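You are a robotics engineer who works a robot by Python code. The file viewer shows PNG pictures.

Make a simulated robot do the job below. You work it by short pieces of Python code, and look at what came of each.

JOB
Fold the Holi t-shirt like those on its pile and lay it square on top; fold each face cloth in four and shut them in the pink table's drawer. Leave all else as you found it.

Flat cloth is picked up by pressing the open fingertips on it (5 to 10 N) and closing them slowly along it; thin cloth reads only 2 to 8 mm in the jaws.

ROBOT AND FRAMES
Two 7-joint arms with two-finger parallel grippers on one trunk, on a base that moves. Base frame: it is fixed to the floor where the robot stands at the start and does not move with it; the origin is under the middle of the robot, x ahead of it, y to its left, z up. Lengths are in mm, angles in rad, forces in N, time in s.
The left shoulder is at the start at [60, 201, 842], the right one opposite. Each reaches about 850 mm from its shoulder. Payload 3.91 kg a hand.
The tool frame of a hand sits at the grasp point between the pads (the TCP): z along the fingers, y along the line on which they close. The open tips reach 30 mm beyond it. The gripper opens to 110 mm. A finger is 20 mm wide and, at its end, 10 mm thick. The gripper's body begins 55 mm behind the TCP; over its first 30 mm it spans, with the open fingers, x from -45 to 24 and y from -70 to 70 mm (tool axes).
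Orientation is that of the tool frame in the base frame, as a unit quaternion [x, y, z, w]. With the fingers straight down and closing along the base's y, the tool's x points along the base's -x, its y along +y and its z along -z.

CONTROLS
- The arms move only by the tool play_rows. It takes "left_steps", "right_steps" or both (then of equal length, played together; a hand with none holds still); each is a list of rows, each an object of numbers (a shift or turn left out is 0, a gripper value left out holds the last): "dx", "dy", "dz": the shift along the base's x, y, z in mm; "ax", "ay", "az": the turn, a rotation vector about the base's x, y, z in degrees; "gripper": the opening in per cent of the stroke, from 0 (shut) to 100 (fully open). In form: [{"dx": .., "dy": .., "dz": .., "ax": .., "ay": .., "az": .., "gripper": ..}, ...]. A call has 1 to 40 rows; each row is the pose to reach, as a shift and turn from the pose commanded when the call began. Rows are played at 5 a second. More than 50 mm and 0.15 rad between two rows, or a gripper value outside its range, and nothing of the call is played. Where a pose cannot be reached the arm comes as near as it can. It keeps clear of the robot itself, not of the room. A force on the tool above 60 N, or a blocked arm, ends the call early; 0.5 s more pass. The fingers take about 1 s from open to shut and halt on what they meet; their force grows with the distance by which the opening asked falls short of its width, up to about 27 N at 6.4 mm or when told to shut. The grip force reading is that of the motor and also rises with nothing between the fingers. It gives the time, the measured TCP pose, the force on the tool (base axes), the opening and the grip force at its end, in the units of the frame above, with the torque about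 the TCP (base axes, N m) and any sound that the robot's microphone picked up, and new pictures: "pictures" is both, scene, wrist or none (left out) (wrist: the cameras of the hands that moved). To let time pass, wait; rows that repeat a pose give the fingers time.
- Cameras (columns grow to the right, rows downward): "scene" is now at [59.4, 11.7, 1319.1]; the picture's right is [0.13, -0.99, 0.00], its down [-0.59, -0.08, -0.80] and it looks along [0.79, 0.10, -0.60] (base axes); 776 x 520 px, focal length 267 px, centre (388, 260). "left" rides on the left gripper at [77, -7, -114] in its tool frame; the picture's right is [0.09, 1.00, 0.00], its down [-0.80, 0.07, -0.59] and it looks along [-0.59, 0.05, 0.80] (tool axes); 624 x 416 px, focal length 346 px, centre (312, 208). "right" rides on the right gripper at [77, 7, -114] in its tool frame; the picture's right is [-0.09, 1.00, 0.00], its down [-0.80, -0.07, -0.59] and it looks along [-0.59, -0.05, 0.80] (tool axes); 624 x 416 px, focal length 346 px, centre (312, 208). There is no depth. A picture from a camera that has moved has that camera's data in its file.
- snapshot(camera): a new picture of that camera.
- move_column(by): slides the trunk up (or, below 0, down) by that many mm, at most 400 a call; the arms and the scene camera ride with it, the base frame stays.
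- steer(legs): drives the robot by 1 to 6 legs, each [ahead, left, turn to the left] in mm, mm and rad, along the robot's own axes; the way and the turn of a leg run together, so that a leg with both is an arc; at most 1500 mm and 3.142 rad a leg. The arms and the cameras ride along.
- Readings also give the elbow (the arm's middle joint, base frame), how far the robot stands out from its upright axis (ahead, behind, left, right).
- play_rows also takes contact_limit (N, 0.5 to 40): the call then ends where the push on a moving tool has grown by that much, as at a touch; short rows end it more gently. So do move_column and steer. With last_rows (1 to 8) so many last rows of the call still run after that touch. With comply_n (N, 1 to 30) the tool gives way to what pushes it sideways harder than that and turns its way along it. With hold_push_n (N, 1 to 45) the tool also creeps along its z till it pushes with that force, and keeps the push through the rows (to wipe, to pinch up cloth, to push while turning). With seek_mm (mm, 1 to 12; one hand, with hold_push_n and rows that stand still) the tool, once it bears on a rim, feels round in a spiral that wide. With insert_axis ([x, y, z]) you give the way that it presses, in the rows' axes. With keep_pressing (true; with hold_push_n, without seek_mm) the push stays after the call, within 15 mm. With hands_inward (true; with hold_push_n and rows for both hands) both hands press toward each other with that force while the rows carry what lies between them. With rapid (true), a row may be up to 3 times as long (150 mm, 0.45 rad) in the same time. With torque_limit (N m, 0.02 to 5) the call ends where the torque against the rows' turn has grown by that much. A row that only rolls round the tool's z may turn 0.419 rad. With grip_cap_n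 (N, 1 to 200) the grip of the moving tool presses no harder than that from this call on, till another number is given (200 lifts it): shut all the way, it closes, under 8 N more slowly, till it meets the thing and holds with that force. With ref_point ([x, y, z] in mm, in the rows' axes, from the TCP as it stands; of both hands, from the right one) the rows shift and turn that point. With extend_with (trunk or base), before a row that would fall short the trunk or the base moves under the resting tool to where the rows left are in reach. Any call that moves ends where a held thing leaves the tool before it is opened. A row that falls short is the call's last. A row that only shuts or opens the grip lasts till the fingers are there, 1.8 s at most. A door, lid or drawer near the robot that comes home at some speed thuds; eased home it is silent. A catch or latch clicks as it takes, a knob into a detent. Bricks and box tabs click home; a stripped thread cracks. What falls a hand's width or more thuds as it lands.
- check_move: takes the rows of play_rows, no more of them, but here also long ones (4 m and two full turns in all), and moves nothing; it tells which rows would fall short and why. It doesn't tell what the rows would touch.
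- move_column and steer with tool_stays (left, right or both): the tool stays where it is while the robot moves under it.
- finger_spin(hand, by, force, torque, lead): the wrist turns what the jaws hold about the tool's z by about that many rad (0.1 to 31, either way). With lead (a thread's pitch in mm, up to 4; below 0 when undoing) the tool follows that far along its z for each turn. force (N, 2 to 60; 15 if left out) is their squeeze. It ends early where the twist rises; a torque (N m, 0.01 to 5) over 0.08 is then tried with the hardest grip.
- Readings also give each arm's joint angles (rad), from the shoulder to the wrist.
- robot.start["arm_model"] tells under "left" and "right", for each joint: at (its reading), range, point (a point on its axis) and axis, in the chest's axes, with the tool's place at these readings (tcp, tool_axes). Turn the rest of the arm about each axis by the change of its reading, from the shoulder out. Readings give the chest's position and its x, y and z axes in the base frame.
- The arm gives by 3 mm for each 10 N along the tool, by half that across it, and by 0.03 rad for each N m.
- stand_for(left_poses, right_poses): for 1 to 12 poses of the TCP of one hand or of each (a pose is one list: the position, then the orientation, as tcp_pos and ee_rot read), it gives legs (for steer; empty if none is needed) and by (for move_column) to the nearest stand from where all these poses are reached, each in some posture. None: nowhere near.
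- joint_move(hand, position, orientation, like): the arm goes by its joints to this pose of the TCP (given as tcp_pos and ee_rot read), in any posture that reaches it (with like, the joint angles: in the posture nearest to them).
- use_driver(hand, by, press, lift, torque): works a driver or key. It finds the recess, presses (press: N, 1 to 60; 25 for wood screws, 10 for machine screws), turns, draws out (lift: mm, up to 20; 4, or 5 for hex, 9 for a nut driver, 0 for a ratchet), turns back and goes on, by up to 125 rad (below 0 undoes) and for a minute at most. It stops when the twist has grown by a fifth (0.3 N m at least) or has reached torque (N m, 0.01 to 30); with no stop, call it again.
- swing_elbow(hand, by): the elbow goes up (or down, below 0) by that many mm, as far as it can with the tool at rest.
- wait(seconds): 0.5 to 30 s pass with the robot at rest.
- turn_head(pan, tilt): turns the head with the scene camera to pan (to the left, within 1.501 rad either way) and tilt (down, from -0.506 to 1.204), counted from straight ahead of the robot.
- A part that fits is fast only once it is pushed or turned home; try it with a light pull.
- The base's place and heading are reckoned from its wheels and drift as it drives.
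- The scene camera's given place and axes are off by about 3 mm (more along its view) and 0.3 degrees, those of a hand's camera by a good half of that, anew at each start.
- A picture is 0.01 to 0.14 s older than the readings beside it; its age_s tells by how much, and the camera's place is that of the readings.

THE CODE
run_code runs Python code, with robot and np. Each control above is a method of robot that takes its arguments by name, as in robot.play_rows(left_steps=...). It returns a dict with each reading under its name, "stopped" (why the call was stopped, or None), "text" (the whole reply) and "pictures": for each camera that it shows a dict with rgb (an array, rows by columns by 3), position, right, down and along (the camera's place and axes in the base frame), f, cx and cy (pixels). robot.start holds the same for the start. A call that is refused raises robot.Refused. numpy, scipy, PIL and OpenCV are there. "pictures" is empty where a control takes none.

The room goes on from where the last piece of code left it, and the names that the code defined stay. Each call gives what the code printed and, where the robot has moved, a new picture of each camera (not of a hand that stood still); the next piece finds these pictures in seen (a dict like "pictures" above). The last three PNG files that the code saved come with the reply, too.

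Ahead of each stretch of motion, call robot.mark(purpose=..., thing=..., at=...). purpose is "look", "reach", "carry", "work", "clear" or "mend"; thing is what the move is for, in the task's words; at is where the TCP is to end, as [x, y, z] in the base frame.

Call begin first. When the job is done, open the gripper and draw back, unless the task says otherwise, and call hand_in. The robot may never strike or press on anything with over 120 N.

Request:
begin()

```text
The code runs in /workdir/runs/start0.
clock: 0.0
left_tcp_pos: [499.6, 374.7, 960.9]
left_ee_rot: [0.0, 1.0, 0.0, -0.001]
left_force: [0.0, 0.0, 0.0]
left_torque: [0.0, 0.0, 0.0]
left_grip_width: 110.0
left_gripper_force: 0.0
left_joint angles: [0.068, 0.405, -0.08, 0.99, -0.318, 1.689, -0.188]
left_elbow: [193.0, 316.0, 1130.0]
right_tcp_pos: [551.3, -145.0, 866.4]
right_ee_rot: [0.002, 1.0, 0.0, -0.001]
right_force: [0.0, 0.0, 0.0]
right_torque: [0.0, 0.0, 0.0]
right_grip_width: 110.0
right_gripper_force: 0.1
right_joint angles: [-0.367, 0.651, -0.183, 1.159, -0.234, 1.421, 0.264]
right_elbow: [251.0, -225.0, 1119.0]
trunk travel left (down, up): [-286.0, 304.0]
robot x, y, heading: [2.7, 2.5, 0.001]
stands out: [600.0, 290.0, 440.0, 290.0]
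chest position: [1.8, 0.5, 841.3]
chest axes: [[1.0, 0.0, -0.0022], [0.0, 1.0, -0.0005], [0.0022, 0.0005, 1.0]]
head pan, tilt: [0.127, 0.641]
at 0 s; pictures: scene, right, left
```

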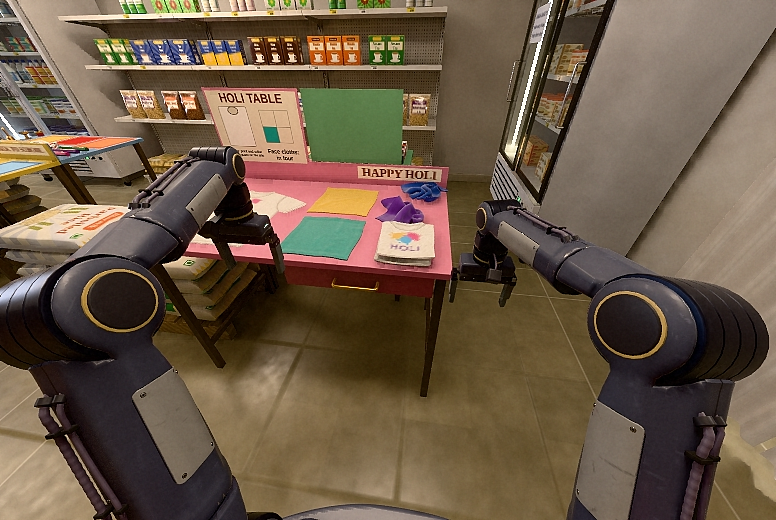

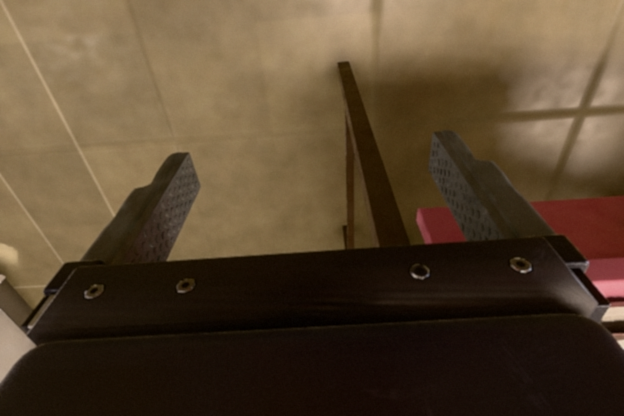

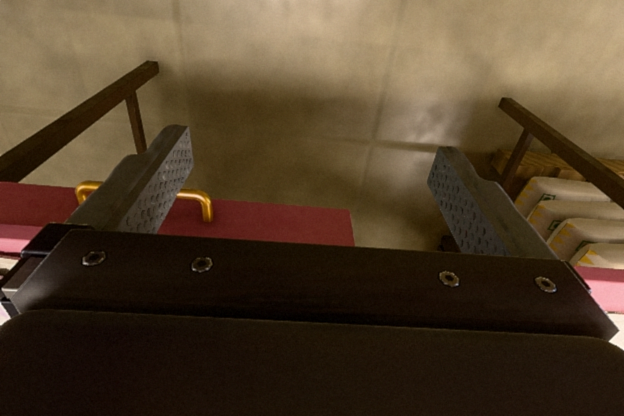

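```python
from PIL import Image
import cv2
print(robot.start.keys())
print({k:v for k,v in robot.start.items() if k not in('pictures','text')})
p=robot.start['pictures']['scene']
print({k:v for k,v in p.items() if k!='rgb'})
def crop(p,box,s,name):
    im=Image.fromarray(p['rgb']).crop(box)
    im=im.resize((im.width*s,im.height*s),Image.LANCZOS); im.save(name)
crop(p,(180,70,470,310),4,'a.png')
crop(p,(195,80,315,175),9,'b.png')
crop(p,(360,170,460,280),8,'c.png')
```

```text
dict_keys(['stopped', 'text', 'clock', 'left_tcp_pos', 'left_ee_rot', 'left_force', 'left_torque', 'left_grip_width', 'left_gripper_force', 'left_joint angles', 'left_elbow', 'right_tcp_pos', 'right_ee_rot', 'right_force', 'right_torque', 'right_grip_width', 'right_gripper_force', 'right_joint angles', 'right_elbow', 'trunk travel left (down, up)', 'robot x, y, heading', 'stands out', 'chest position', 'chest axes', 'head pan, tilt', 'pictures', 'arm_model'])
{'stopped': None, 'clock': 0.0, 'left_tcp_pos': [499.6, 374.7, 960.9], 'left_ee_rot': [0.0, 1.0, 0.0, -0.001], 'left_force': [0.0, 0.0, 0.0], 'left_torque': [0.0, 0.0, 0.0], 'left_grip_width': 110.0, 'left_gripper_force': 0.0, 'left_joint angles': [0.068, 0.405, -0.08, 0.99, -0.318, 1.689, -0.188], 'left_elbow': [193.0, 316.0, 1130.0], 'right_tcp_pos': [551.3, -145.0, 866.4], 'right_ee_rot': [0.002, 1.0, 0.0, -0.001], 'right_force': [0.0, 0.0, 0.0], 'right_torque': [0.0, 0.0, 0.0], 'right_grip_width': 110.0, 'right_gripper_force': 0.1, 'right_joint angles': [-0.367, 0.651, -0.183, 1.159, -0.234, 1.421, 0.264], 'right_elbow': [251.0, -225.0, 1119.0], 'trunk travel left (down, up)': [-286.0, 304.0], 'robot x, y, heading': [2.7, 2.5, 0.001], 'stands out': [600.0, 290.0, 440.0, 290.0], 'chest position': [1.8, 0.5, 841.3], 'chest axes': [[1.0, 0.0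, -0.0022], [0.0, 1.0, -0.0005], [0.0022, 0.0005, 1.0]], 'head pan, tilt': [0.127, 0.641], 'arm_model': {'left': {'at': [0.0672, 0.40561, -0.08063, 0.98978, -0.31678, 1.68965, -0.18832], 'range': [[-2.25147, 2.25147], [-1.46608, 2.05949], [-2.56563, 2.56563], [0.03491, 2.6529], [-2.86234, 2.86234], [-2.00713, 2.00713], [-3.00197, 3.00197]], 'point': [[58.5, 145.8, -150.8], [58.2, 200.9, 0.5], [97.9, 235.4, 87.2], [190.6, 315.7, 289.5], [288.0, 334.2, 301.6], [494.9, 373.5, 327.4], [495.1, 373.5, 257.4]], 'axis': [[-0.0021, 0.3424, 0.9396], [-0.0665, 0.9374, -0.3418], [-0.3919, -0.3395, -0.8551], [-0.1402, 0.9406, -0.3093], [-0.9752, -0.1852, -0.1214], [-0.1866, 0.9824, 0.0], [-0.0028, -0.0005, 1.0]], 'slides': [False, False, False, False, False, False, False], 'tcp': [495.4, 373.6, 122.4], 'tool_axes': [[-1.0, 0.0006, -0.0027], [0.0005, 1.0, 0.0005], [0.0028, 0.0005, -1.0]]}, 'right': {'at': [-0.36669, 0.65066, -0.18396, 1.15925, -0.23335, 1.42, 0.26302], 'range': [[-2.25147, 2.25147], [-1.46608, 2.05949], [-2.56563, 2.56563], [0.03491, 2.6529], [-2.86234, 2.86234], [-2.00713, 2.00713], [-3.00197, 3.00197]], 'point': [[58.5, -146.6, -150.9], [58.2, -201.9, 0.2], [115.3, -208.9, 83.7], [248.6, -225.3, 278.5], [344.1, -200.0, 263.8], [546.9, -146.1, 232.6], [547.1, -146.0, 162.6]], 'axis': [[0.0021, 0.3434, -0.9392], [-0.3592, 0.8768, 0.3198], [0.5636, -0.0694, 0.8231], [-0.217, 0.949, 0.2285], [0.956, 0.254, -0.1472], [-0.2568, 0.9665, -0.0002], [0.0031, 0.0006, -1.0]], 'slides': [False, False, False, False, False, False, False], 'tcp': [547.5, -145.9, 27.6], 'tool_axes': [[-1.0, 0.0032, -0.0031], [0.0032, 1.0, 0.0006], [0.0031, 0.0006, -1.0]]}}}
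{'position': array([  59.4,   11.7, 1319.1]), 'right': array([ 1.266e-01, -9.920e-01,  3.000e-04]), 'down': array([-0.5942, -0.076 , -0.8007]), 'along': array([ 0.7943,  0.1012, -0.5991]), 'f': 267.4, 'cx': 388.0, 'cy': 260.0, 'age_s': 0.051}
at 0 s; pictures: a.png, b.png, c.png
```

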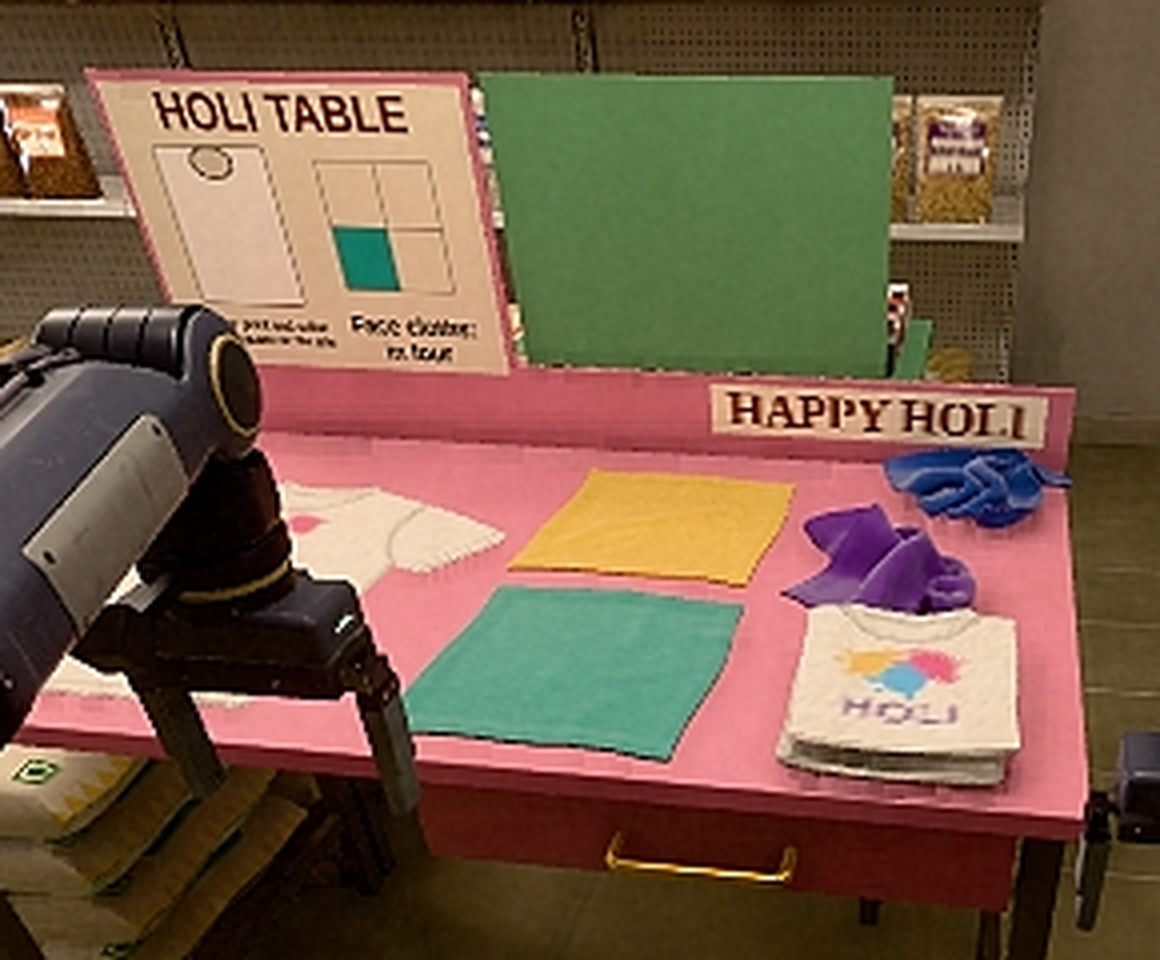

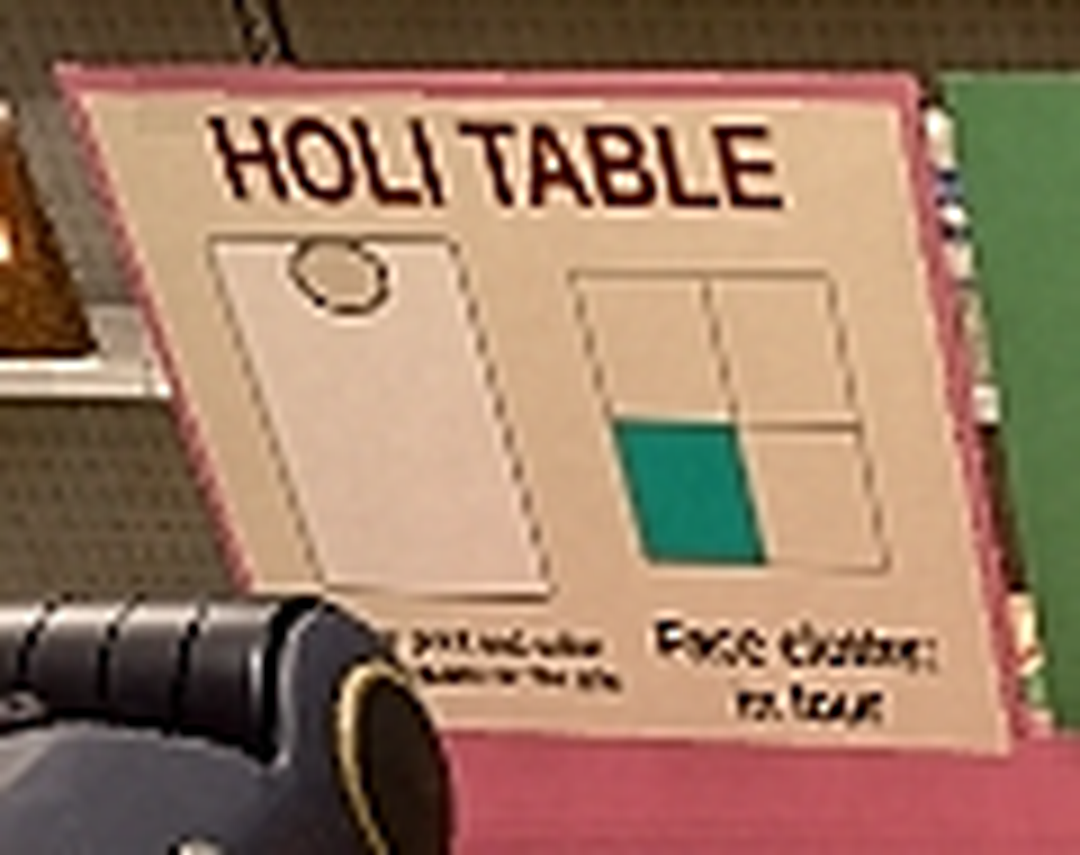

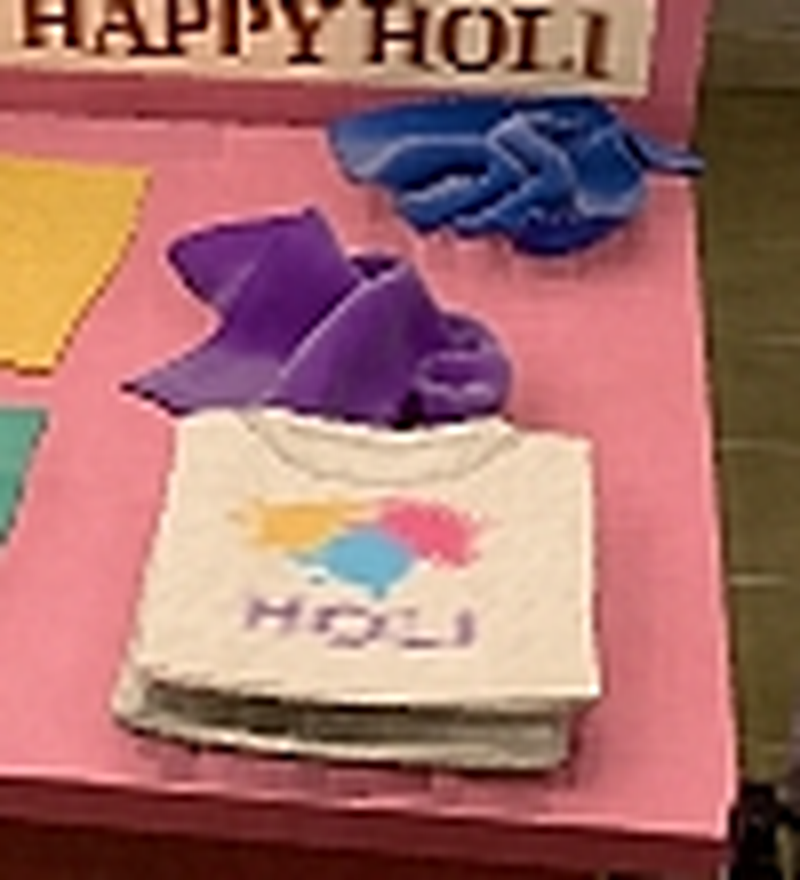

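```python
S=robot.start['pictures']
def ray(p,u,v):
    d=p['along']+p['right']*(u-p['cx'])/p['f']+p['down']*(v-p['cy'])/p['f']
    return np.array(p['position'],float),d/np.linalg.norm(d)
def onz(p,u,v,z):
    o,d=ray(p,u,v); return o+d*(z-o[2])/d[2]
def tri(*obs):
    A=np.zeros((3,3));b=np.zeros(3)
    for p,u,v in obs:
        o,d=ray(p,u,v);M=np.eye(3)-np.outer(d,d);A+=M;b+=M@o
    X=np.linalg.solve(A,b)
    return X,[np.linalg.norm(np.cross(X-ray(p,u,v)[0],ray(p,u,v)[1])) for p,u,v in obs]
def proj(p,X):
    d=np.array(X,float)-p['position']; z=d@p['along']
    return np.array([p['cx']+p['f']*(d@p['right'])/z,p['cy']+p['f']*(d@p['down'])/z])
np.set_printoptions(precision=1,suppress=True)
sc=S['scene'];L=S['left'];R=S['right']
print('handle L',tri((sc,332.5,285.5),(L,206,195)))
print('handle R',tri((sc,377,289.5),(L,82,188)))
print('drawer bl',tri((sc,287,284),(L,350,210)))
print('drawer br',tri((sc,432,297),(R,418,209)))
print('leg',tri((sc,423,396),(R,343,63),(L,153,65)), onz(sc,423,396,0))
for z in (720,740,760,780):
    print(z,[onz(sc,*q,z) for q in [(450.5,274),(447,188),(186,252),(347,260),(366,221),(305,216.5),(367,215.5),(378.5,191),(328,187),(307,212)]])
```

```text
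handle L (array([657.2, 265.1, 748.6]), [np.float64(2.2109870393649764), np.float64(2.2109870393649005)])
handle R (array([662.4, 123.6, 744.1]), [np.float64(1.5510558143408517), np.float64(1.5510558143410542)])
drawer bl (array([694.4, 441.8, 703.8]), [np.float64(0.45700212042668803), np.float64(0.45700212042672705)])
drawer br (array([687.3, -51.4, 708.6]), [np.float64(1.8919378624123475), np.float64(1.8919378624123262)])
leg (array([722.9, -76.8,   5.6]), [np.float64(0.7507230798960525), np.float64(5.175872552382217), np.float64(4.701198280613295)]) [726.2 -76.5   0. ]
720 [array([ 800.4, -114.1,  720. ]), array([1594.1, -140.2,  720. ]), array([805.4, 899.7, 720. ]), array([834.2, 265. , 720. ]), array([1140.7,  252.5,  720. ]), array([1147.5,  550.2,  720. ]), array([1195.2,  258.3,  720. ]), array([1499. ,  249.9,  720. ]), array([1520.4,  554.1,  720. ]), array([1194.1,  558. ,  720. ])]
740 [array([ 775.7, -109.9,  740. ]), array([1542.8, -135.1,  740. ]), array([780.5, 870.1, 740. ]), array([808.4, 256.5, 740. ]), array([1104.6,  244.5,  740. ]), array([1111.1,  532.2,  740. ]), array([1157.3,  250.1,  740. ]), array([1450.9,  241.9,  740. ]), array([1471.6,  536. ,  740. ]), array([1156.2,  539.8,  740. ])]
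760 [array([ 750.9, -105.7,  760. ]), array([1491.6, -130.1,  760. ]), array([755.6, 840.4, 760. ]), array([782.5, 248.1, 760. ]), array([1068.5,  236.5,  760. ]), array([1074.8,  514.2,  760. ]), array([1119.4,  241.8,  760. ]), array([1402.9,  234. ,  760. ]), array([1422.9,  517.9,  760. ]), array([1118.3,  521.5,  760. ])]
780 [array([ 726.2, -101.5,  780. ]), array([1440.4, -125. ,  780. ]), array([730.7, 810.8, 780. ]), array([756.6, 239.6, 780. ]), array([1032.4,  228.4,  780. ]), array([1038.5,  496.2,  780. ]), array([1081.5,  233.6,  780. ]), array([1354.8,  226. ,  780. ]), array([1374.1,  499.7,  780. ]), array([1080.4,  503.3,  780. ])]
at 0 s; pictures: none, as the robot has not moved
```

```python
print('left leg',tri((sc,221,365),(L,504,101)), onz(sc,221,365,0))
for q in [(222,338),(170,335),(265,295),(100,300),(20,290)]: print(q,onz(sc,*q,0))
z=820
for n,q in dict(fr=(450.5,274),br=(447,188),fl=(186,252),t1=(347,260),t2=(366,221),t3=(305,216.5),y1=(367,215.5),y2=(378.5,191),y3=(328,187),y4=(307,212),slv=(306,205),hem=(195,243),hem2=(243,246),p1=(374.5,260),p2=(431,266)).items(): print(n,onz(sc,*q,z))
crop(sc,(0,130,320,400),4,'a.png')
```

```text
left leg (array([725.2, 965.9,  56.9]), [np.float64(0.18707830589116395), np.float64(0.18707830589095165)]) [ 755.1 1009.1    0. ]
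(222, 338) [ 918.4 1112.2    0. ]
(170, 335) [ 899.  1434.4    0. ]
(265, 295) [1292.8 1037.6    0. ]
(100, 300) [1103.1 2136.1    0. ]
(20, 290) [1118.4 2801.4    0. ]
fr [676.7 -93.1 820. ]
br [1337.9 -114.8  820. ]
fl [680.9 751.5 820. ]
t1 [704.9 222.7 820. ]
t2 [960.2 212.3 820. ]
t3 [965.8 460.3 820. ]
y1 [1005.6  217.1  820. ]
y2 [1258.7  210.1  820. ]
y3 [1276.6  463.5  820. ]
y4 [1004.7  466.8  820. ]
slv [1067.6  495.3  820. ]
hem [733.5 759.8 820. ]
hem2 [737.1 587.6 820. ]
p1 [715.8 137.7 820. ]
p2 [707.6 -36.9 820. ]
at 0 s; pictures: a.png
```

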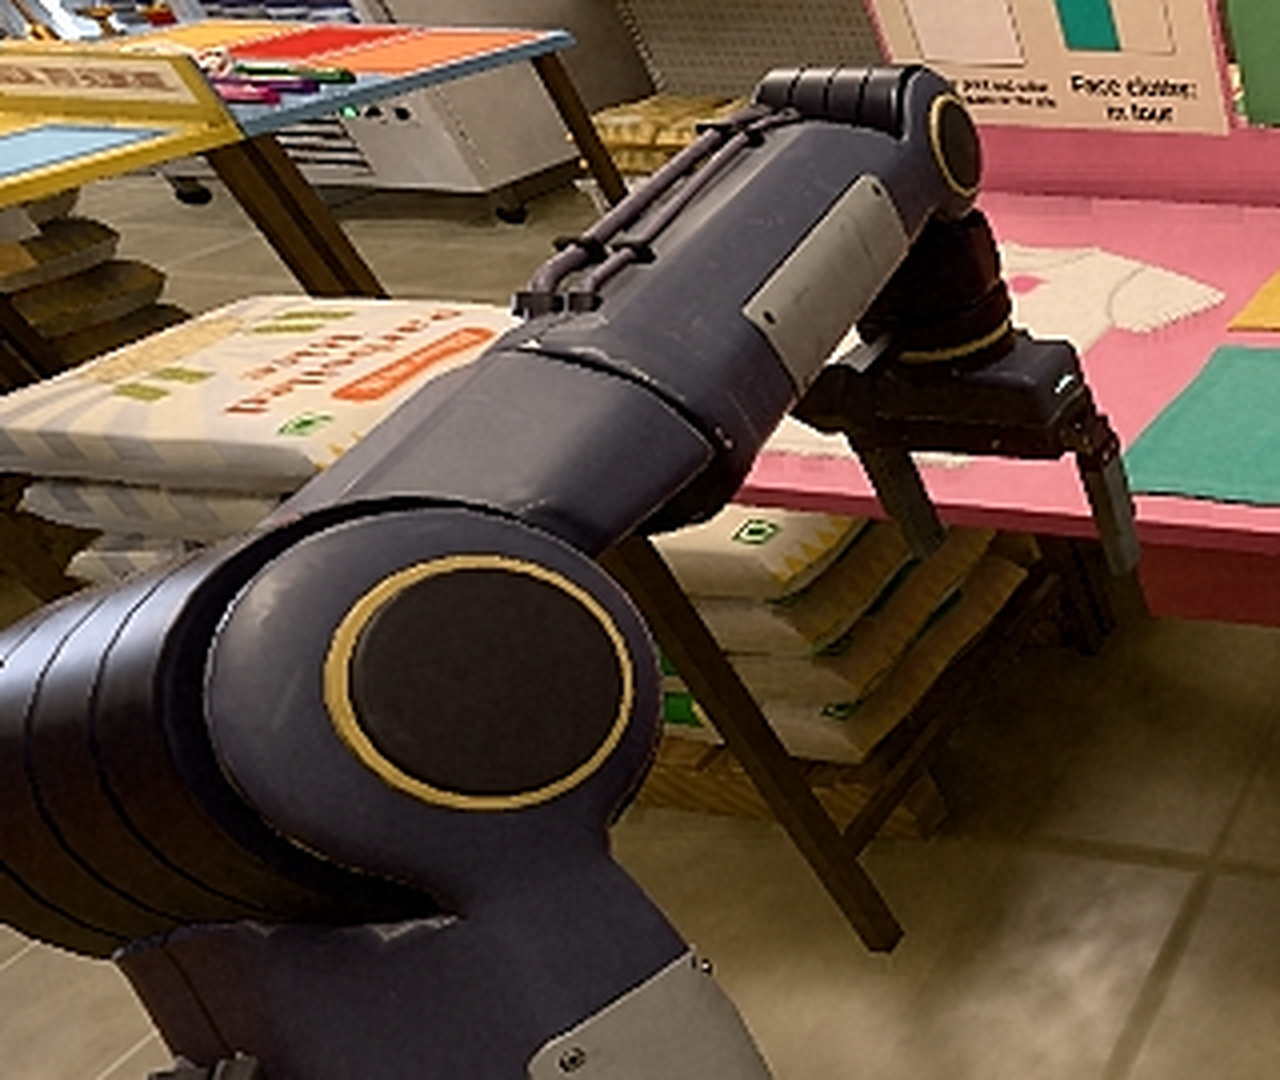

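```python
robot.mark(purpose="reach",thing="Holi t-shirt",at=[551,-145,1146])
r=robot.move_column(by=280)
print(r['text'])
r=robot.snapshot(camera='scene')
sc1=r['pictures']['scene']
print({k:v for k,v in sc1.items() if k!='rgb'})
crop(sc1,(340,220,470,350),8,'a.png')
```

```text
clock: 3.9
left_tcp_pos: [499.7, 375.2, 1240.1]
left_ee_rot: [0.0, 1.0, -0.001, -0.002]
left_force: [0.0, 0.1, -0.1]
left_torque: [0.0, 0.0, 0.01]
left_grip_width: 110.0
left_gripper_force: 0.1
left_joint angles: [0.07, 0.405, -0.079, 0.993, -0.318, 1.688, -0.188]
left_elbow: [193.0, 317.0, 1410.0]
right_tcp_pos: [552.0, -145.2, 1145.4]
right_ee_rot: [0.002, 1.0, -0.001, -0.002]
right_force: [0.0, 0.1, 0.0]
right_torque: [0.0, 0.0, 0.0]
right_grip_width: 110.0
right_gripper_force: 0.0
right_joint angles: [-0.367, 0.653, -0.185, 1.159, -0.232, 1.419, 0.262]
right_elbow: [252.0, -225.0, 1399.0]
trunk travel left (down, up): [-566.0, 24.0]
robot x, y, heading: [2.7, 2.5, 0.001]
stands out: [600.0, 290.0, 440.0, 290.0]
chest position: [2.5, 0.6, 1121.3]
chest axes: [[1.0, 0.0, -0.0022], [0.0, 1.0, -0.0006], [0.0022, 0.0006, 1.0]]
head pan, tilt: [0.127, 0.641]
{'position': array([  60. ,   11.9, 1599. ]), 'right': array([ 0.1, -1. ,  0. ]), 'down': array([-0.6, -0.1, -0.8]), 'along': array([ 0.8,  0.1, -0.6]), 'f': 267.4, 'cx': 388.0, 'cy': 260.0, 'age_s': 0.052}
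at 4 s; pictures: scene, right, left, a.png
```

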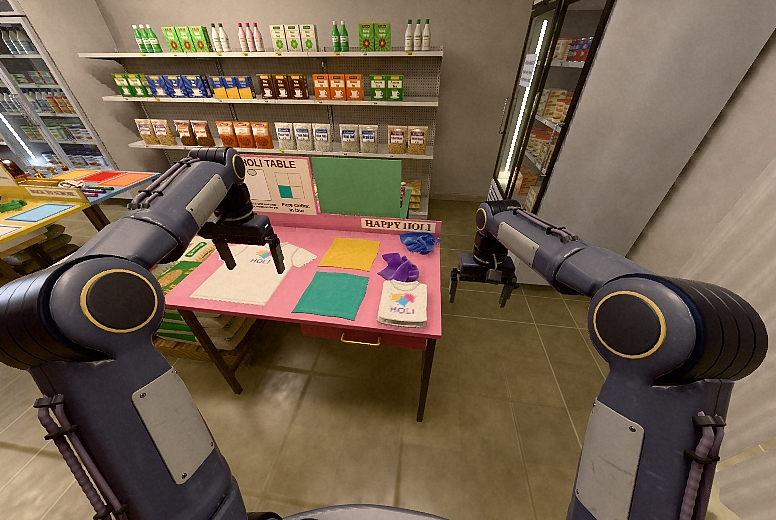

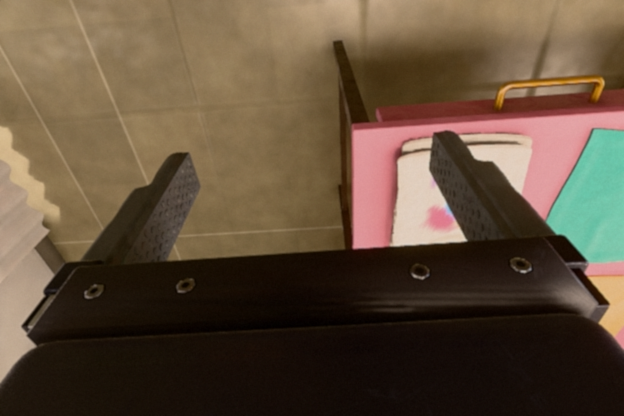

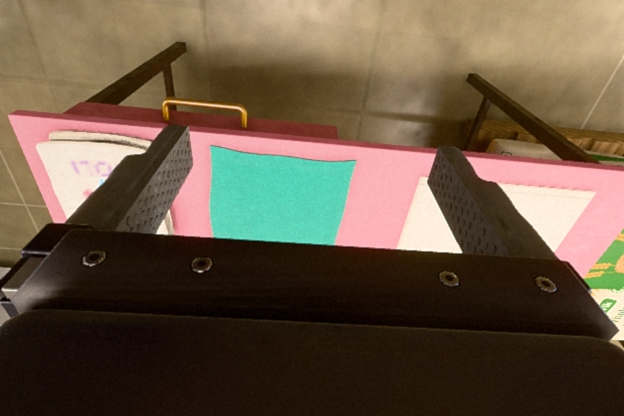

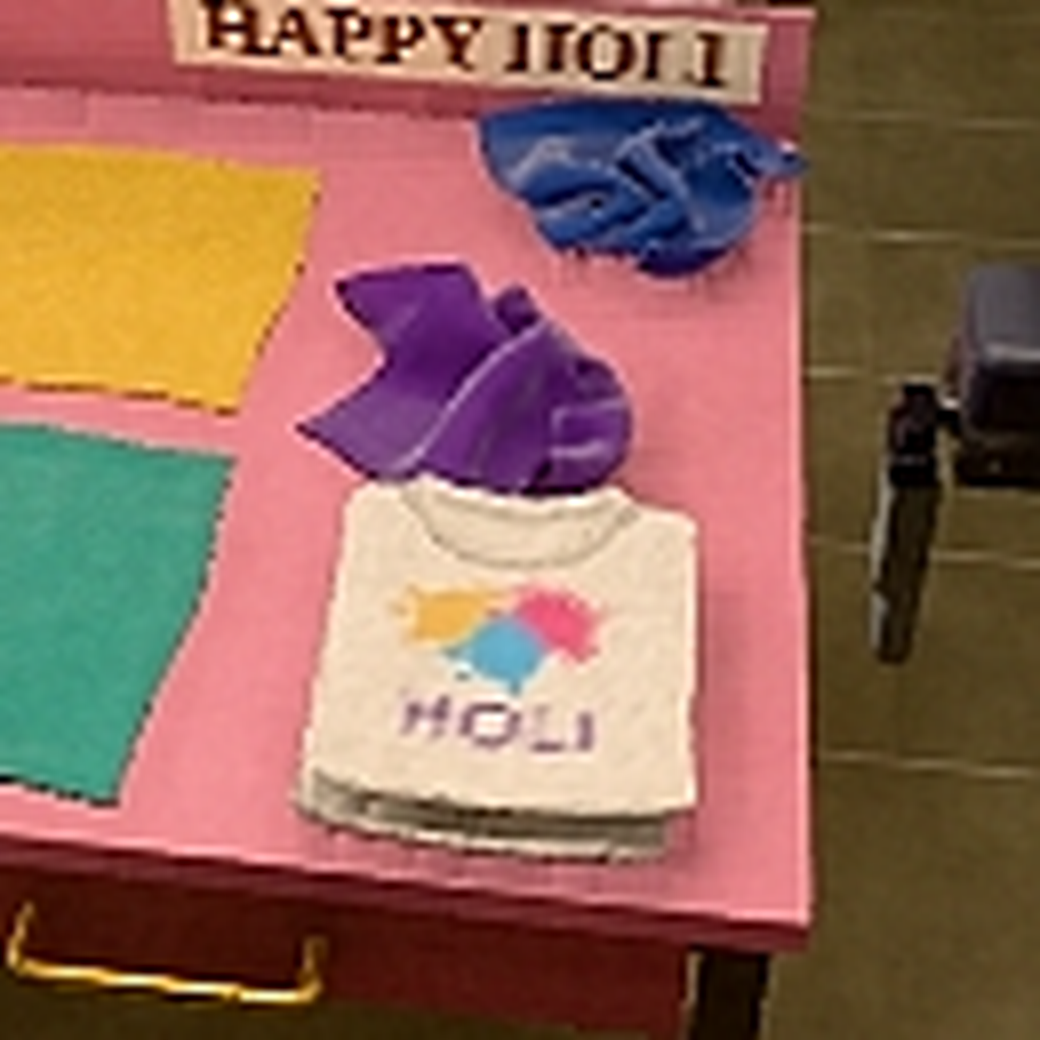

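```python
L1=seen['left'];R1=seen['right']
print('corner',tri((sc,450,274),(sc1,441,335),(L1,9,114),(R1,353,124)))
print('teal fr',tri((sc,347,260),(sc1,354.5,320),(L1,210.5,146),(R1,593,129)))
print('teal fl',tri((sc1,291.5,311.5),(L1,356.5,160)))
print('hem l',tri((sc1,190,296.5),(L1,596,192)))
print('hem r',tri((sc1,265.5,305.5),(L1,419,177)))
def top(p,z,x0,x1,y0,y1,s=1.0,name=None,grid=50):
    xs=x1-np.arange(int((x1-x0)*s))/s; ys=y1-np.arange(int((y1-y0)*s))/s
    X,Y=np.meshgrid(xs,ys,indexing='ij')
    D=np.stack([X,Y,np.full_like(X,z)],-1)-p['position']
    zz=D@p['along']; u=p['cx']+p['f']*(D@p['right'])/zz; v=p['cy']+p['f']*(D@p['down'])/zz
    u[zz<=0]=-10
    im=cv2.remap(np.ascontiguousarray(p['rgb']),(u-0.5).astype(np.float32),(v-0.5).astype(np.float32),cv2.INTER_CUBIC)
    if grid:
        ov=im.copy()
        for x in range(int(np.ceil(x0/grid))*grid,int(x1),grid):
            r_=int((x1-x)*s); cv2.line(ov,(0,r_),(im.shape[1],r_),(0,0,0),1)
        for y in range(int(np.ceil(y0/grid))*grid,int(y1),grid):
            c=int((y1-y)*s); cv2.line(ov,(c,0),(c,im.shape[0]),(0,0,0),1)
        im=cv2.addWeighted(im,0.8,ov,0.2,0)
        for x in range(int(np.ceil(x0/grid))*grid,int(x1),grid):
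            cv2.putText(im,str(x),(2,int((x1-x)*s)-2),0,0.4,(0,0,255),1)
        for y in range(int(np.ceil(y0/grid))*grid,int(y1),grid):
            cv2.putText(im,str(y),(int((y1-y)*s)+2,12),0,0.4,(0,0,255),1)
    if name: Image.fromarray(im).save(name)
    return im
top(sc1,820,620,1400,-160,1100,1.0,'a.png');
```

```text
corner (array([668.4, -95.8, 824.5]), [np.float64(5.459213530916689), np.float64(4.559254009475296), np.float64(1.9624106095970981), np.float64(8.211327134189473)])
teal fr (array([698.3, 219.5, 824.9]), [np.float64(1.0920692623638346), np.float64(2.4278220935929236), np.float64(1.241762507617702), np.float64(1.5494886404546218)])
teal fl (array([699.7, 464.6, 834.6]), [np.float64(3.7922215289008716), np.float64(3.7922215289008587)])
hem l (array([709.2, 879.7, 856.9]), [np.float64(2.408110842556572), np.float64(2.4081108425564097)])
hem r (array([725.9, 583.1, 826.2]), [np.float64(1.7961871206013011), np.float64(1.7961871206012485)])
at 4 s; pictures: a.png
```

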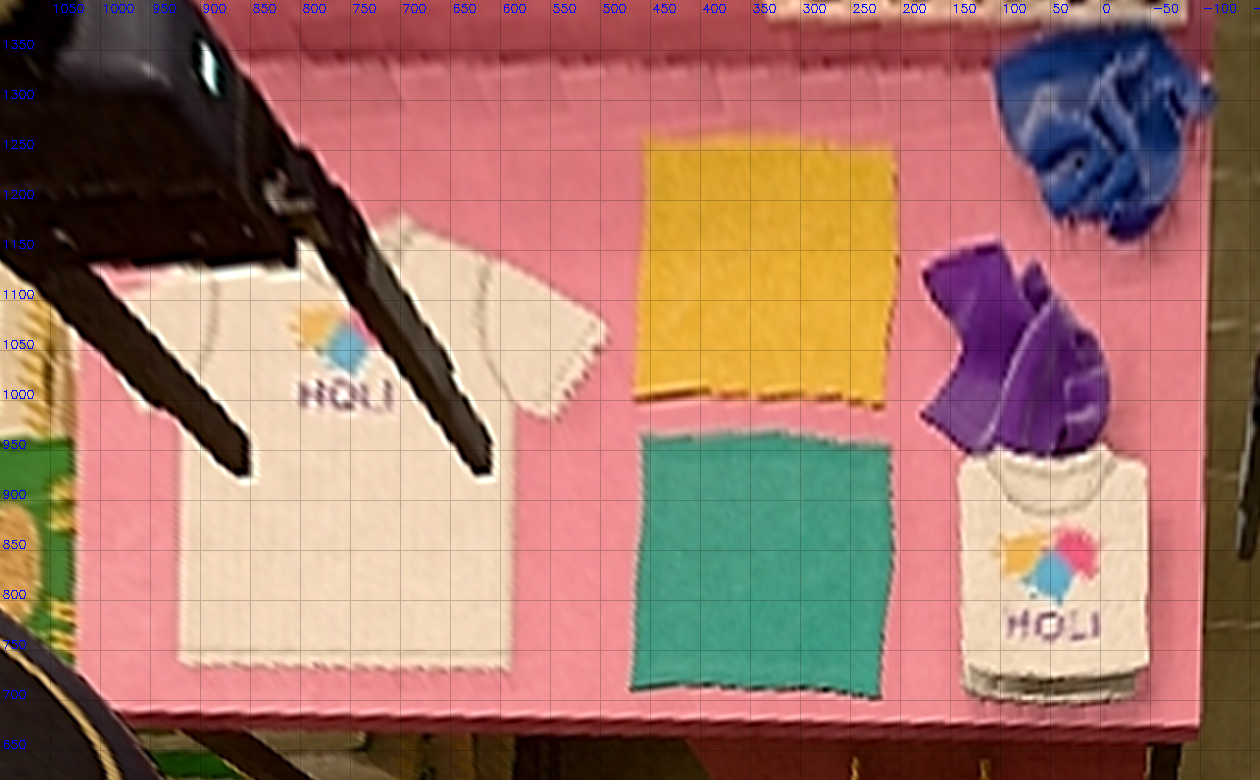

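```python
robot.mark(purpose="look",thing="Holi t-shirt",at=[552,-145,1145])
r=robot.turn_head(pan=0.0,tilt=1.0)
sc2=r['pictures']['scene']
print(sc2['position'])
q=[0,1,0,0]
print(robot.stand_for(left_poses=[[1140,850,855]+q,[750,900,855]+q],right_poses=[[1140,660,855]+q,[750,610,855]+q])['text'])
```

```text
[  43.2    0.8 1570.6]
legs: [[600.0, 675.0, 0.0]]
by: -300.0
at 5 s; pictures: scene
```

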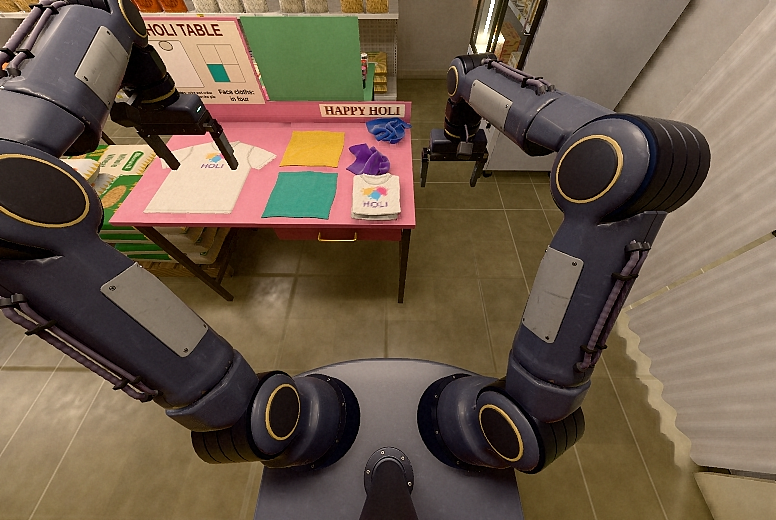

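```python
from scipy.spatial.transform import Rotation as Ro, Slerp
st={}
def upd(r):
    for k,v in r.items():
        if k not in('pictures','text'): st[k]=v
    return r
upd(robot.start); upd(r)
R0=Ro.from_quat([0,1,0,0])
def ori(yaw=0,pitch=0,roll=0):
    # yaw about z, then lean: pitch>0 = fingers point ahead(+x), roll>0 = fingers point left(+y)
    return Ro.from_euler('x',roll,degrees=True)*Ro.from_euler('y',-pitch,degrees=True)*Ro.from_euler('z',yaw,degrees=True)*R0
def cur(h): return np.array(st[h+'_tcp_pos'],float),Ro.from_quat(st[h+'_ee_rot'])
def mkrows(ways,step=40,ang=0.13,start=None):
    # ways: {hand:[(pos,rot or None,grip% or None),...]} same number of way points per hand
    hs=list(ways); P0={h:(start[h] if start else cur(h)) for h in hs}; last={h:P0[h] for h in hs}; rows={h:[] for h in hs}
    for i in range(len(ways[hs[0]])):
        n=1; tg={}
        for h in hs:
            w=ways[h][i]; p=np.array(w[0],float) if w[0] is not None else last[h][0]; q=w[1] if len(w)>1 and w[1] is not None else last[h][1]
            tg[h]=(p,q,w[2] if len(w)>2 else None)
            s=w[3] if len(w)>3 else step
            n=max(n,int(np.ceil(np.linalg.norm(p-last[h][0])/s)),int(np.ceil((q*last[h][1].inv()).magnitude()/ang)))
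        for h in hs:
            p,q,g=tg[h]; dv=(q*last[h][1].inv()).as_rotvec()
            for k in range(1,n+1):
                pp=last[h][0]+(p-last[h][0])*k/n; qq=Ro.from_rotvec(dv*k/n)*last[h][1]
                d=pp-P0[h][0]; a=(qq*P0[h][1].inv()).as_rotvec(degrees=True)
                row=dict(dx=float(d[0]),dy=float(d[1]),dz=float(d[2]),ax=float(a[0]),ay=float(a[1]),az=float(a[2]))
                if g is not None: row['gripper']=float(g)
                rows[h].append(row)
            last[h]=(p,q)
    return {h+'_steps':rows[h] for h in hs}
def show(r):
    print('stopped:',r['stopped'],'t',r.get('clock'))
    for h in('left','right'):
        if h+'_tcp_pos' in r: print(h,r[h+'_tcp_pos'],r[h+'_ee_rot'],'F',r[h+'_force'],'w',r[h+'_grip_width'],'gf',r[h+'_gripper_force'],'elb',r[h+'_elbow'])
    for l in r['text'].split('\n'):
        if not l.startswith(('left_','right_','clock','chest','head','trunk')): print('  ',l)
def go(ways,step=40,ang=0.13,**kw):
    rows=mkrows(ways,step,ang); r=upd(robot.play_rows(**rows,**kw)); show(r); return r
def chk(ways,step=400,ang=1.0):
    print(robot.check_move(**mkrows(ways,step,ang))['text'])
W={'left':[([340,250,1090],ori(-90),38)],'right':[([340,-250,1090],ori(90),38)]}
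chk(W,60,0.2)
```

```text
every row is in reach
at 5 s; pictures: scene
```

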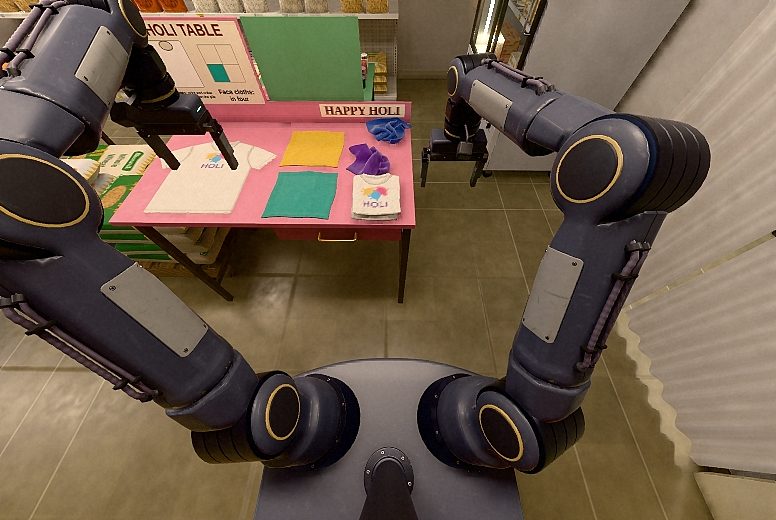

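```python
robot.mark(purpose="reach",thing="Holi t-shirt",at=[340,250,1090])
r=go(W,45,0.14)
print(r['left_joint angles'],r['right_joint angles'])
```

```text
stopped: None t 8.7
left [339.2, 249.1, 1091.2] [0.706, 0.708, -0.002, 0.001] F [0.1, -0.1, 0.1] w 42.0 gf 0.0 elb [69.0, 318.0, 1439.0]
right [338.4, -250.1, 1091.0] [-0.706, 0.708, 0.003, 0.001] F [0.2, 0.4, 0.0] w 41.6 gf 0.1 elb [68.0, -317.0, 1439.0]
   left joints allow a turn about the tool's z of: [1.571, -4.189]
   right joints allow a turn about the tool's z of: [4.189, -1.571]
   robot x, y, heading: [2.7, 2.5, 0.001]
   stands out: [400.0, 290.0, 380.0, 380.0]
[0.056, 0.026, 0.11, 2.072, -0.394, 1.098, -1.323] [-0.091, 0.024, -0.042, 2.072, -0.389, 1.096, -1.33]
at 9 s; pictures: scene, right, left
```

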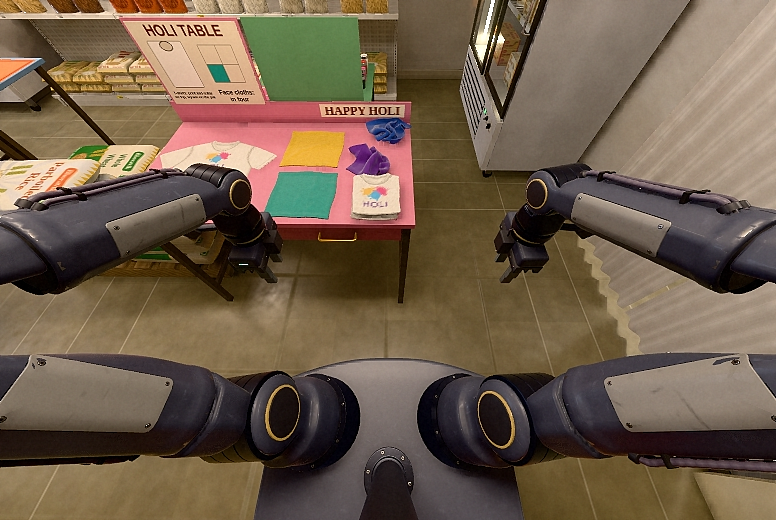

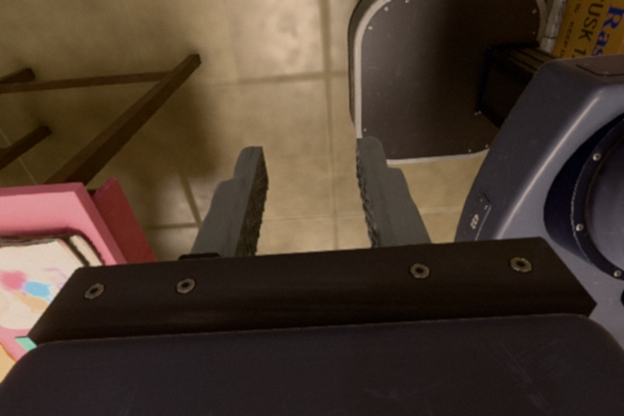

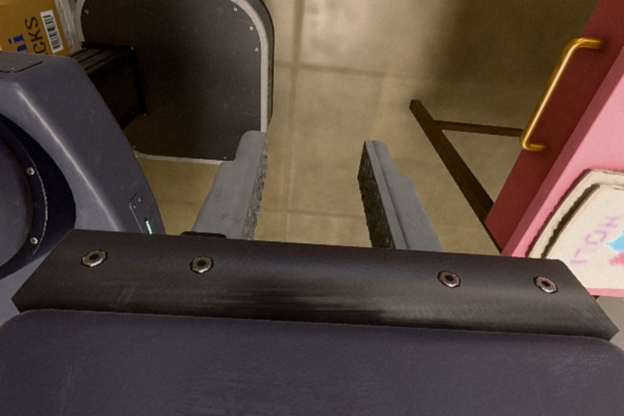

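```python
L2=seen['left'];R2=seen['right'];sc3=seen['scene']
print('chest light',tri((L2,149,227),(R2,475,221)))
for z in (150,200,250,300):
    print(z,'L front',onz(L2,264,100,z),'L side',onz(L2,180,159,z),'L top',onz(L2,235,3,z),'R front',onz(R2,358,90,z),'R side',onz(R2,440,159,z))
for z in (900,930,960): print(z,onz(sc3,388,358,z))
crop(sc3,(110,10,280,110),7,'a.png')
crop(L2,(0,0,300,260),3,'b.png')
crop(R2,(330,0,624,260),3,'c.png')
```

```text
chest light (array([132.1,  -5.8, 831.9]), [np.float64(0.2130297545571031), np.float64(0.21302975455704526)])
150 L front [216.2 -57.9 150. ] L side [ -70.  -290.9  150. ] L top [137.7 195.  150. ] R front [219.6  24.7 150. ] R side [-58.7 288.  150. ]
200 L front [221.7 -39.7 200. ] L side [ -51.  -261.6  200. ] L top [146.9 201.2 200. ] R front [224.9   8.  200. ] R side [-40.2 258.9 200. ]
250 L front [227.2 -21.5 250. ] L side [ -31.9 -232.4  250. ] L top [156.2 207.4 250. ] R front [230.2  -8.6 250. ] R side [-21.8 229.7 250. ]
300 L front [232.7  -3.3 300. ] L side [ -12.8 -203.2  300. ] L top [165.4 213.6 300. ] R front [235.5 -25.3 300. ] R side [ -3.3 200.6 300. ]
900 [190.3  -0.2 900. ]
930 [183.7  -0.2 930. ]
960 [177.   -0.2 960. ]
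at 9 s; pictures: a.png, b.png, c.png
```

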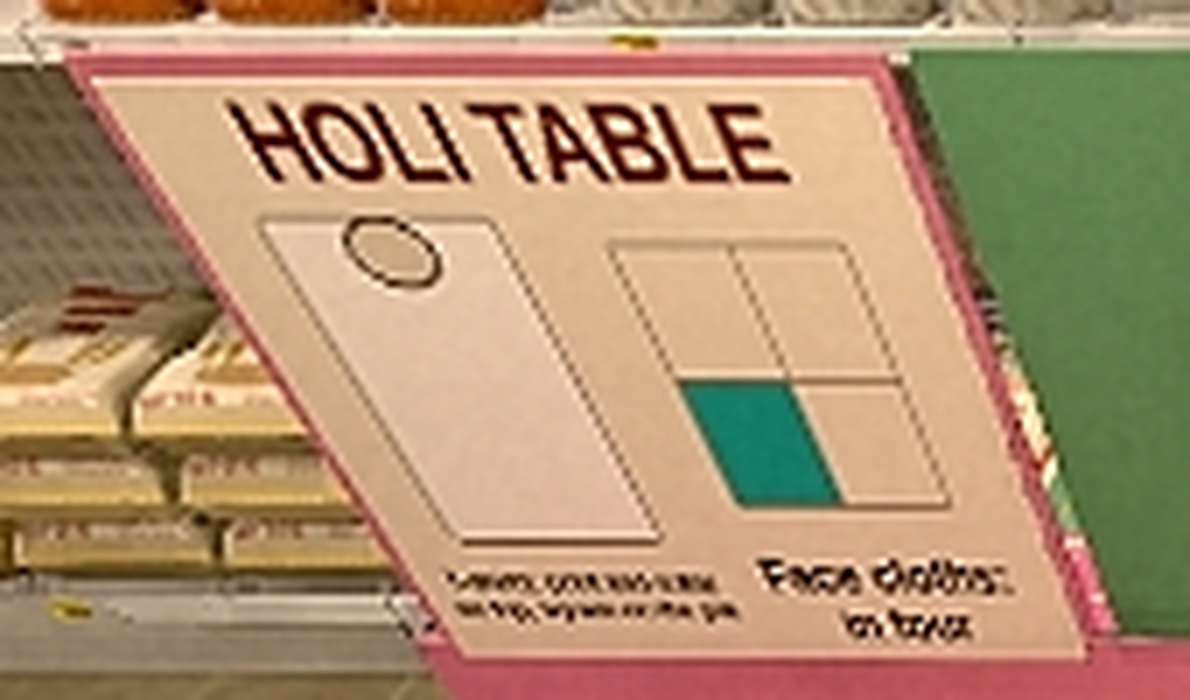

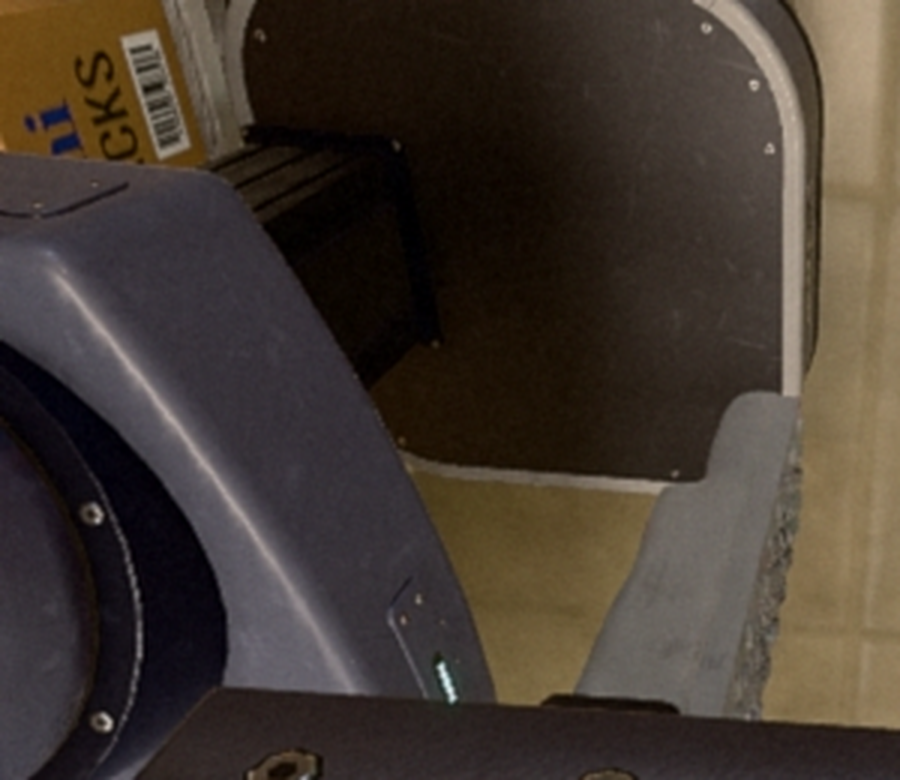

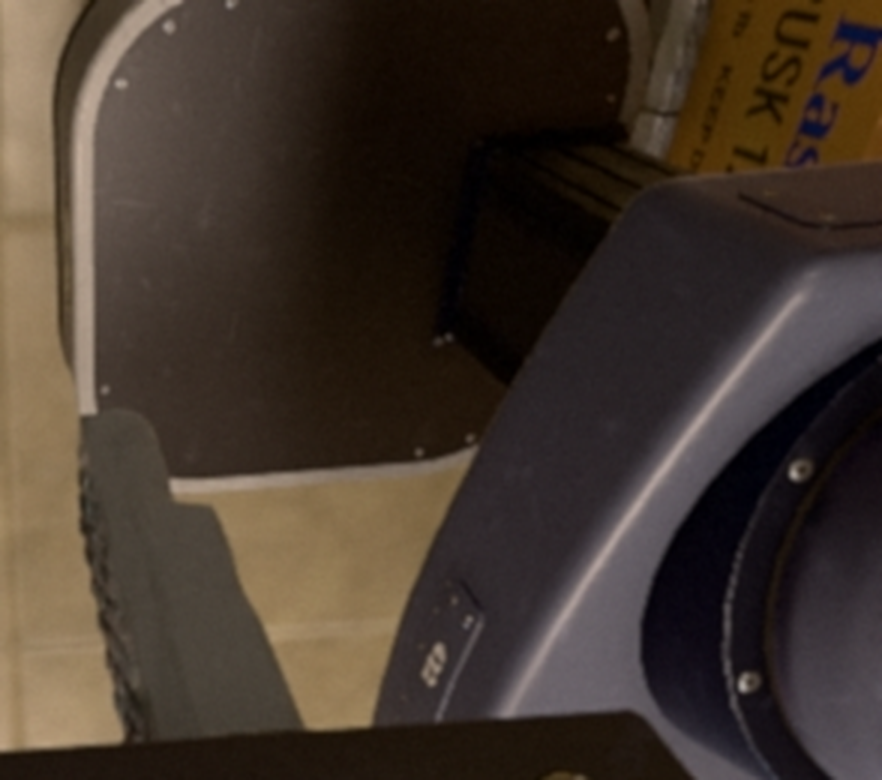

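```python
def ony(p,u,v,y):
    o,d=ray(p,u,v); return o+d*(y-o[1])/d[1]
for q in [(75,212),(100,210),(115,228),(149,227),(164,228)]: print(q,ony(L2,*q,0))
for X in [(184,0,930),(177,0,960),(170,0,990),(190,0,900),(200,0,850)]: print(X,proj(L2,X),proj(R2,X))
print(tri((L2,30,171),(R2,596,156)))
print('screw',tri((L2,30,171),(sc3,345,387)),tri((L2,33,240),(sc3,356,414)),tri((L2,30,171),(sc3,356,414)))
crop(sc3,(240,340,540,520),4,'a.png')
```

```text
(75, 212) [ 25.4   0.  817.9]
(100, 210) [ 55.7   0.  809.5]
(115, 228) [ 92.8   0.  845.4]
(149, 227) [135.4   0.  838.6]
(164, 228) [155.7   0.  838.4]
(184, 0, 930) [161.6 279.8] [461.1 280.3]
(177, 0, 960) [145.6 300.2] [477.  300.6]
(170, 0, 990) [127.5 323.3] [495.1 323.6]
(190, 0, 900) [174.9 261.7] [447.8 262.2]
(200, 0, 850) [194.1 235.7] [428.7 236.3]
(array([-111.8,  -14. ,  701.8]), [np.float64(2.120297155734741), np.float64(2.1202971557345855)])
screw (array([105.1, 116.5, 927.9]), [np.float64(28.833309248507298), np.float64(28.83330924850724)]) (array([ 71.1,  64.9, 943.7]), [np.float64(0.0562780593488311), np.float64(0.05627805934884195)]) (array([ 59.5,  89.2, 880.4]), [np.float64(22.88066772649715), np.float64(22.880667726497105)])
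at 9 s; pictures: a.png
```

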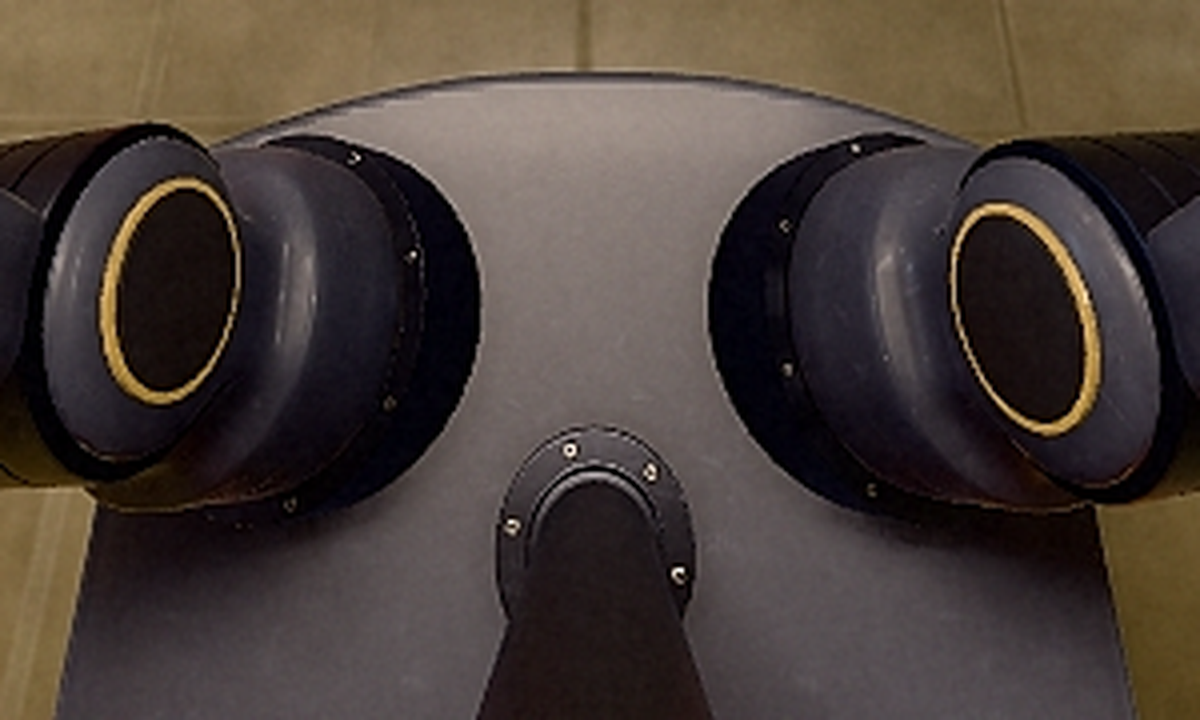

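```python
robot.mark(purpose="reach",thing="Holi t-shirt",at=[782,1000,1090])
r=upd(robot.steer(legs=[[442,748,0.0]])); show(r)
sc4=r['pictures']['scene']
top(sc4,827,640,1360,400,1100,1.5,'a.png');
```

```text
stopped: None t 13.4
left [783.5, 996.1, 1091.5] [0.706, 0.708, -0.002, 0.001] F [0.0, -0.1, 0.2] w 42.0 gf 0.1 elb [514.0, 1066.0, 1439.0]
right [781.7, 496.7, 1091.4] [-0.705, 0.71, 0.003, 0.001] F [0.0, 0.1, 0.4] w 41.6 gf 0.0 elb [511.0, 431.0, 1439.0]
   robot x, y, heading: [446.6, 751.0, -0.008]
   stands out: [400.0, 290.0, 380.0, 380.0]
at 13 s; pictures: scene, right, left, a.png
```

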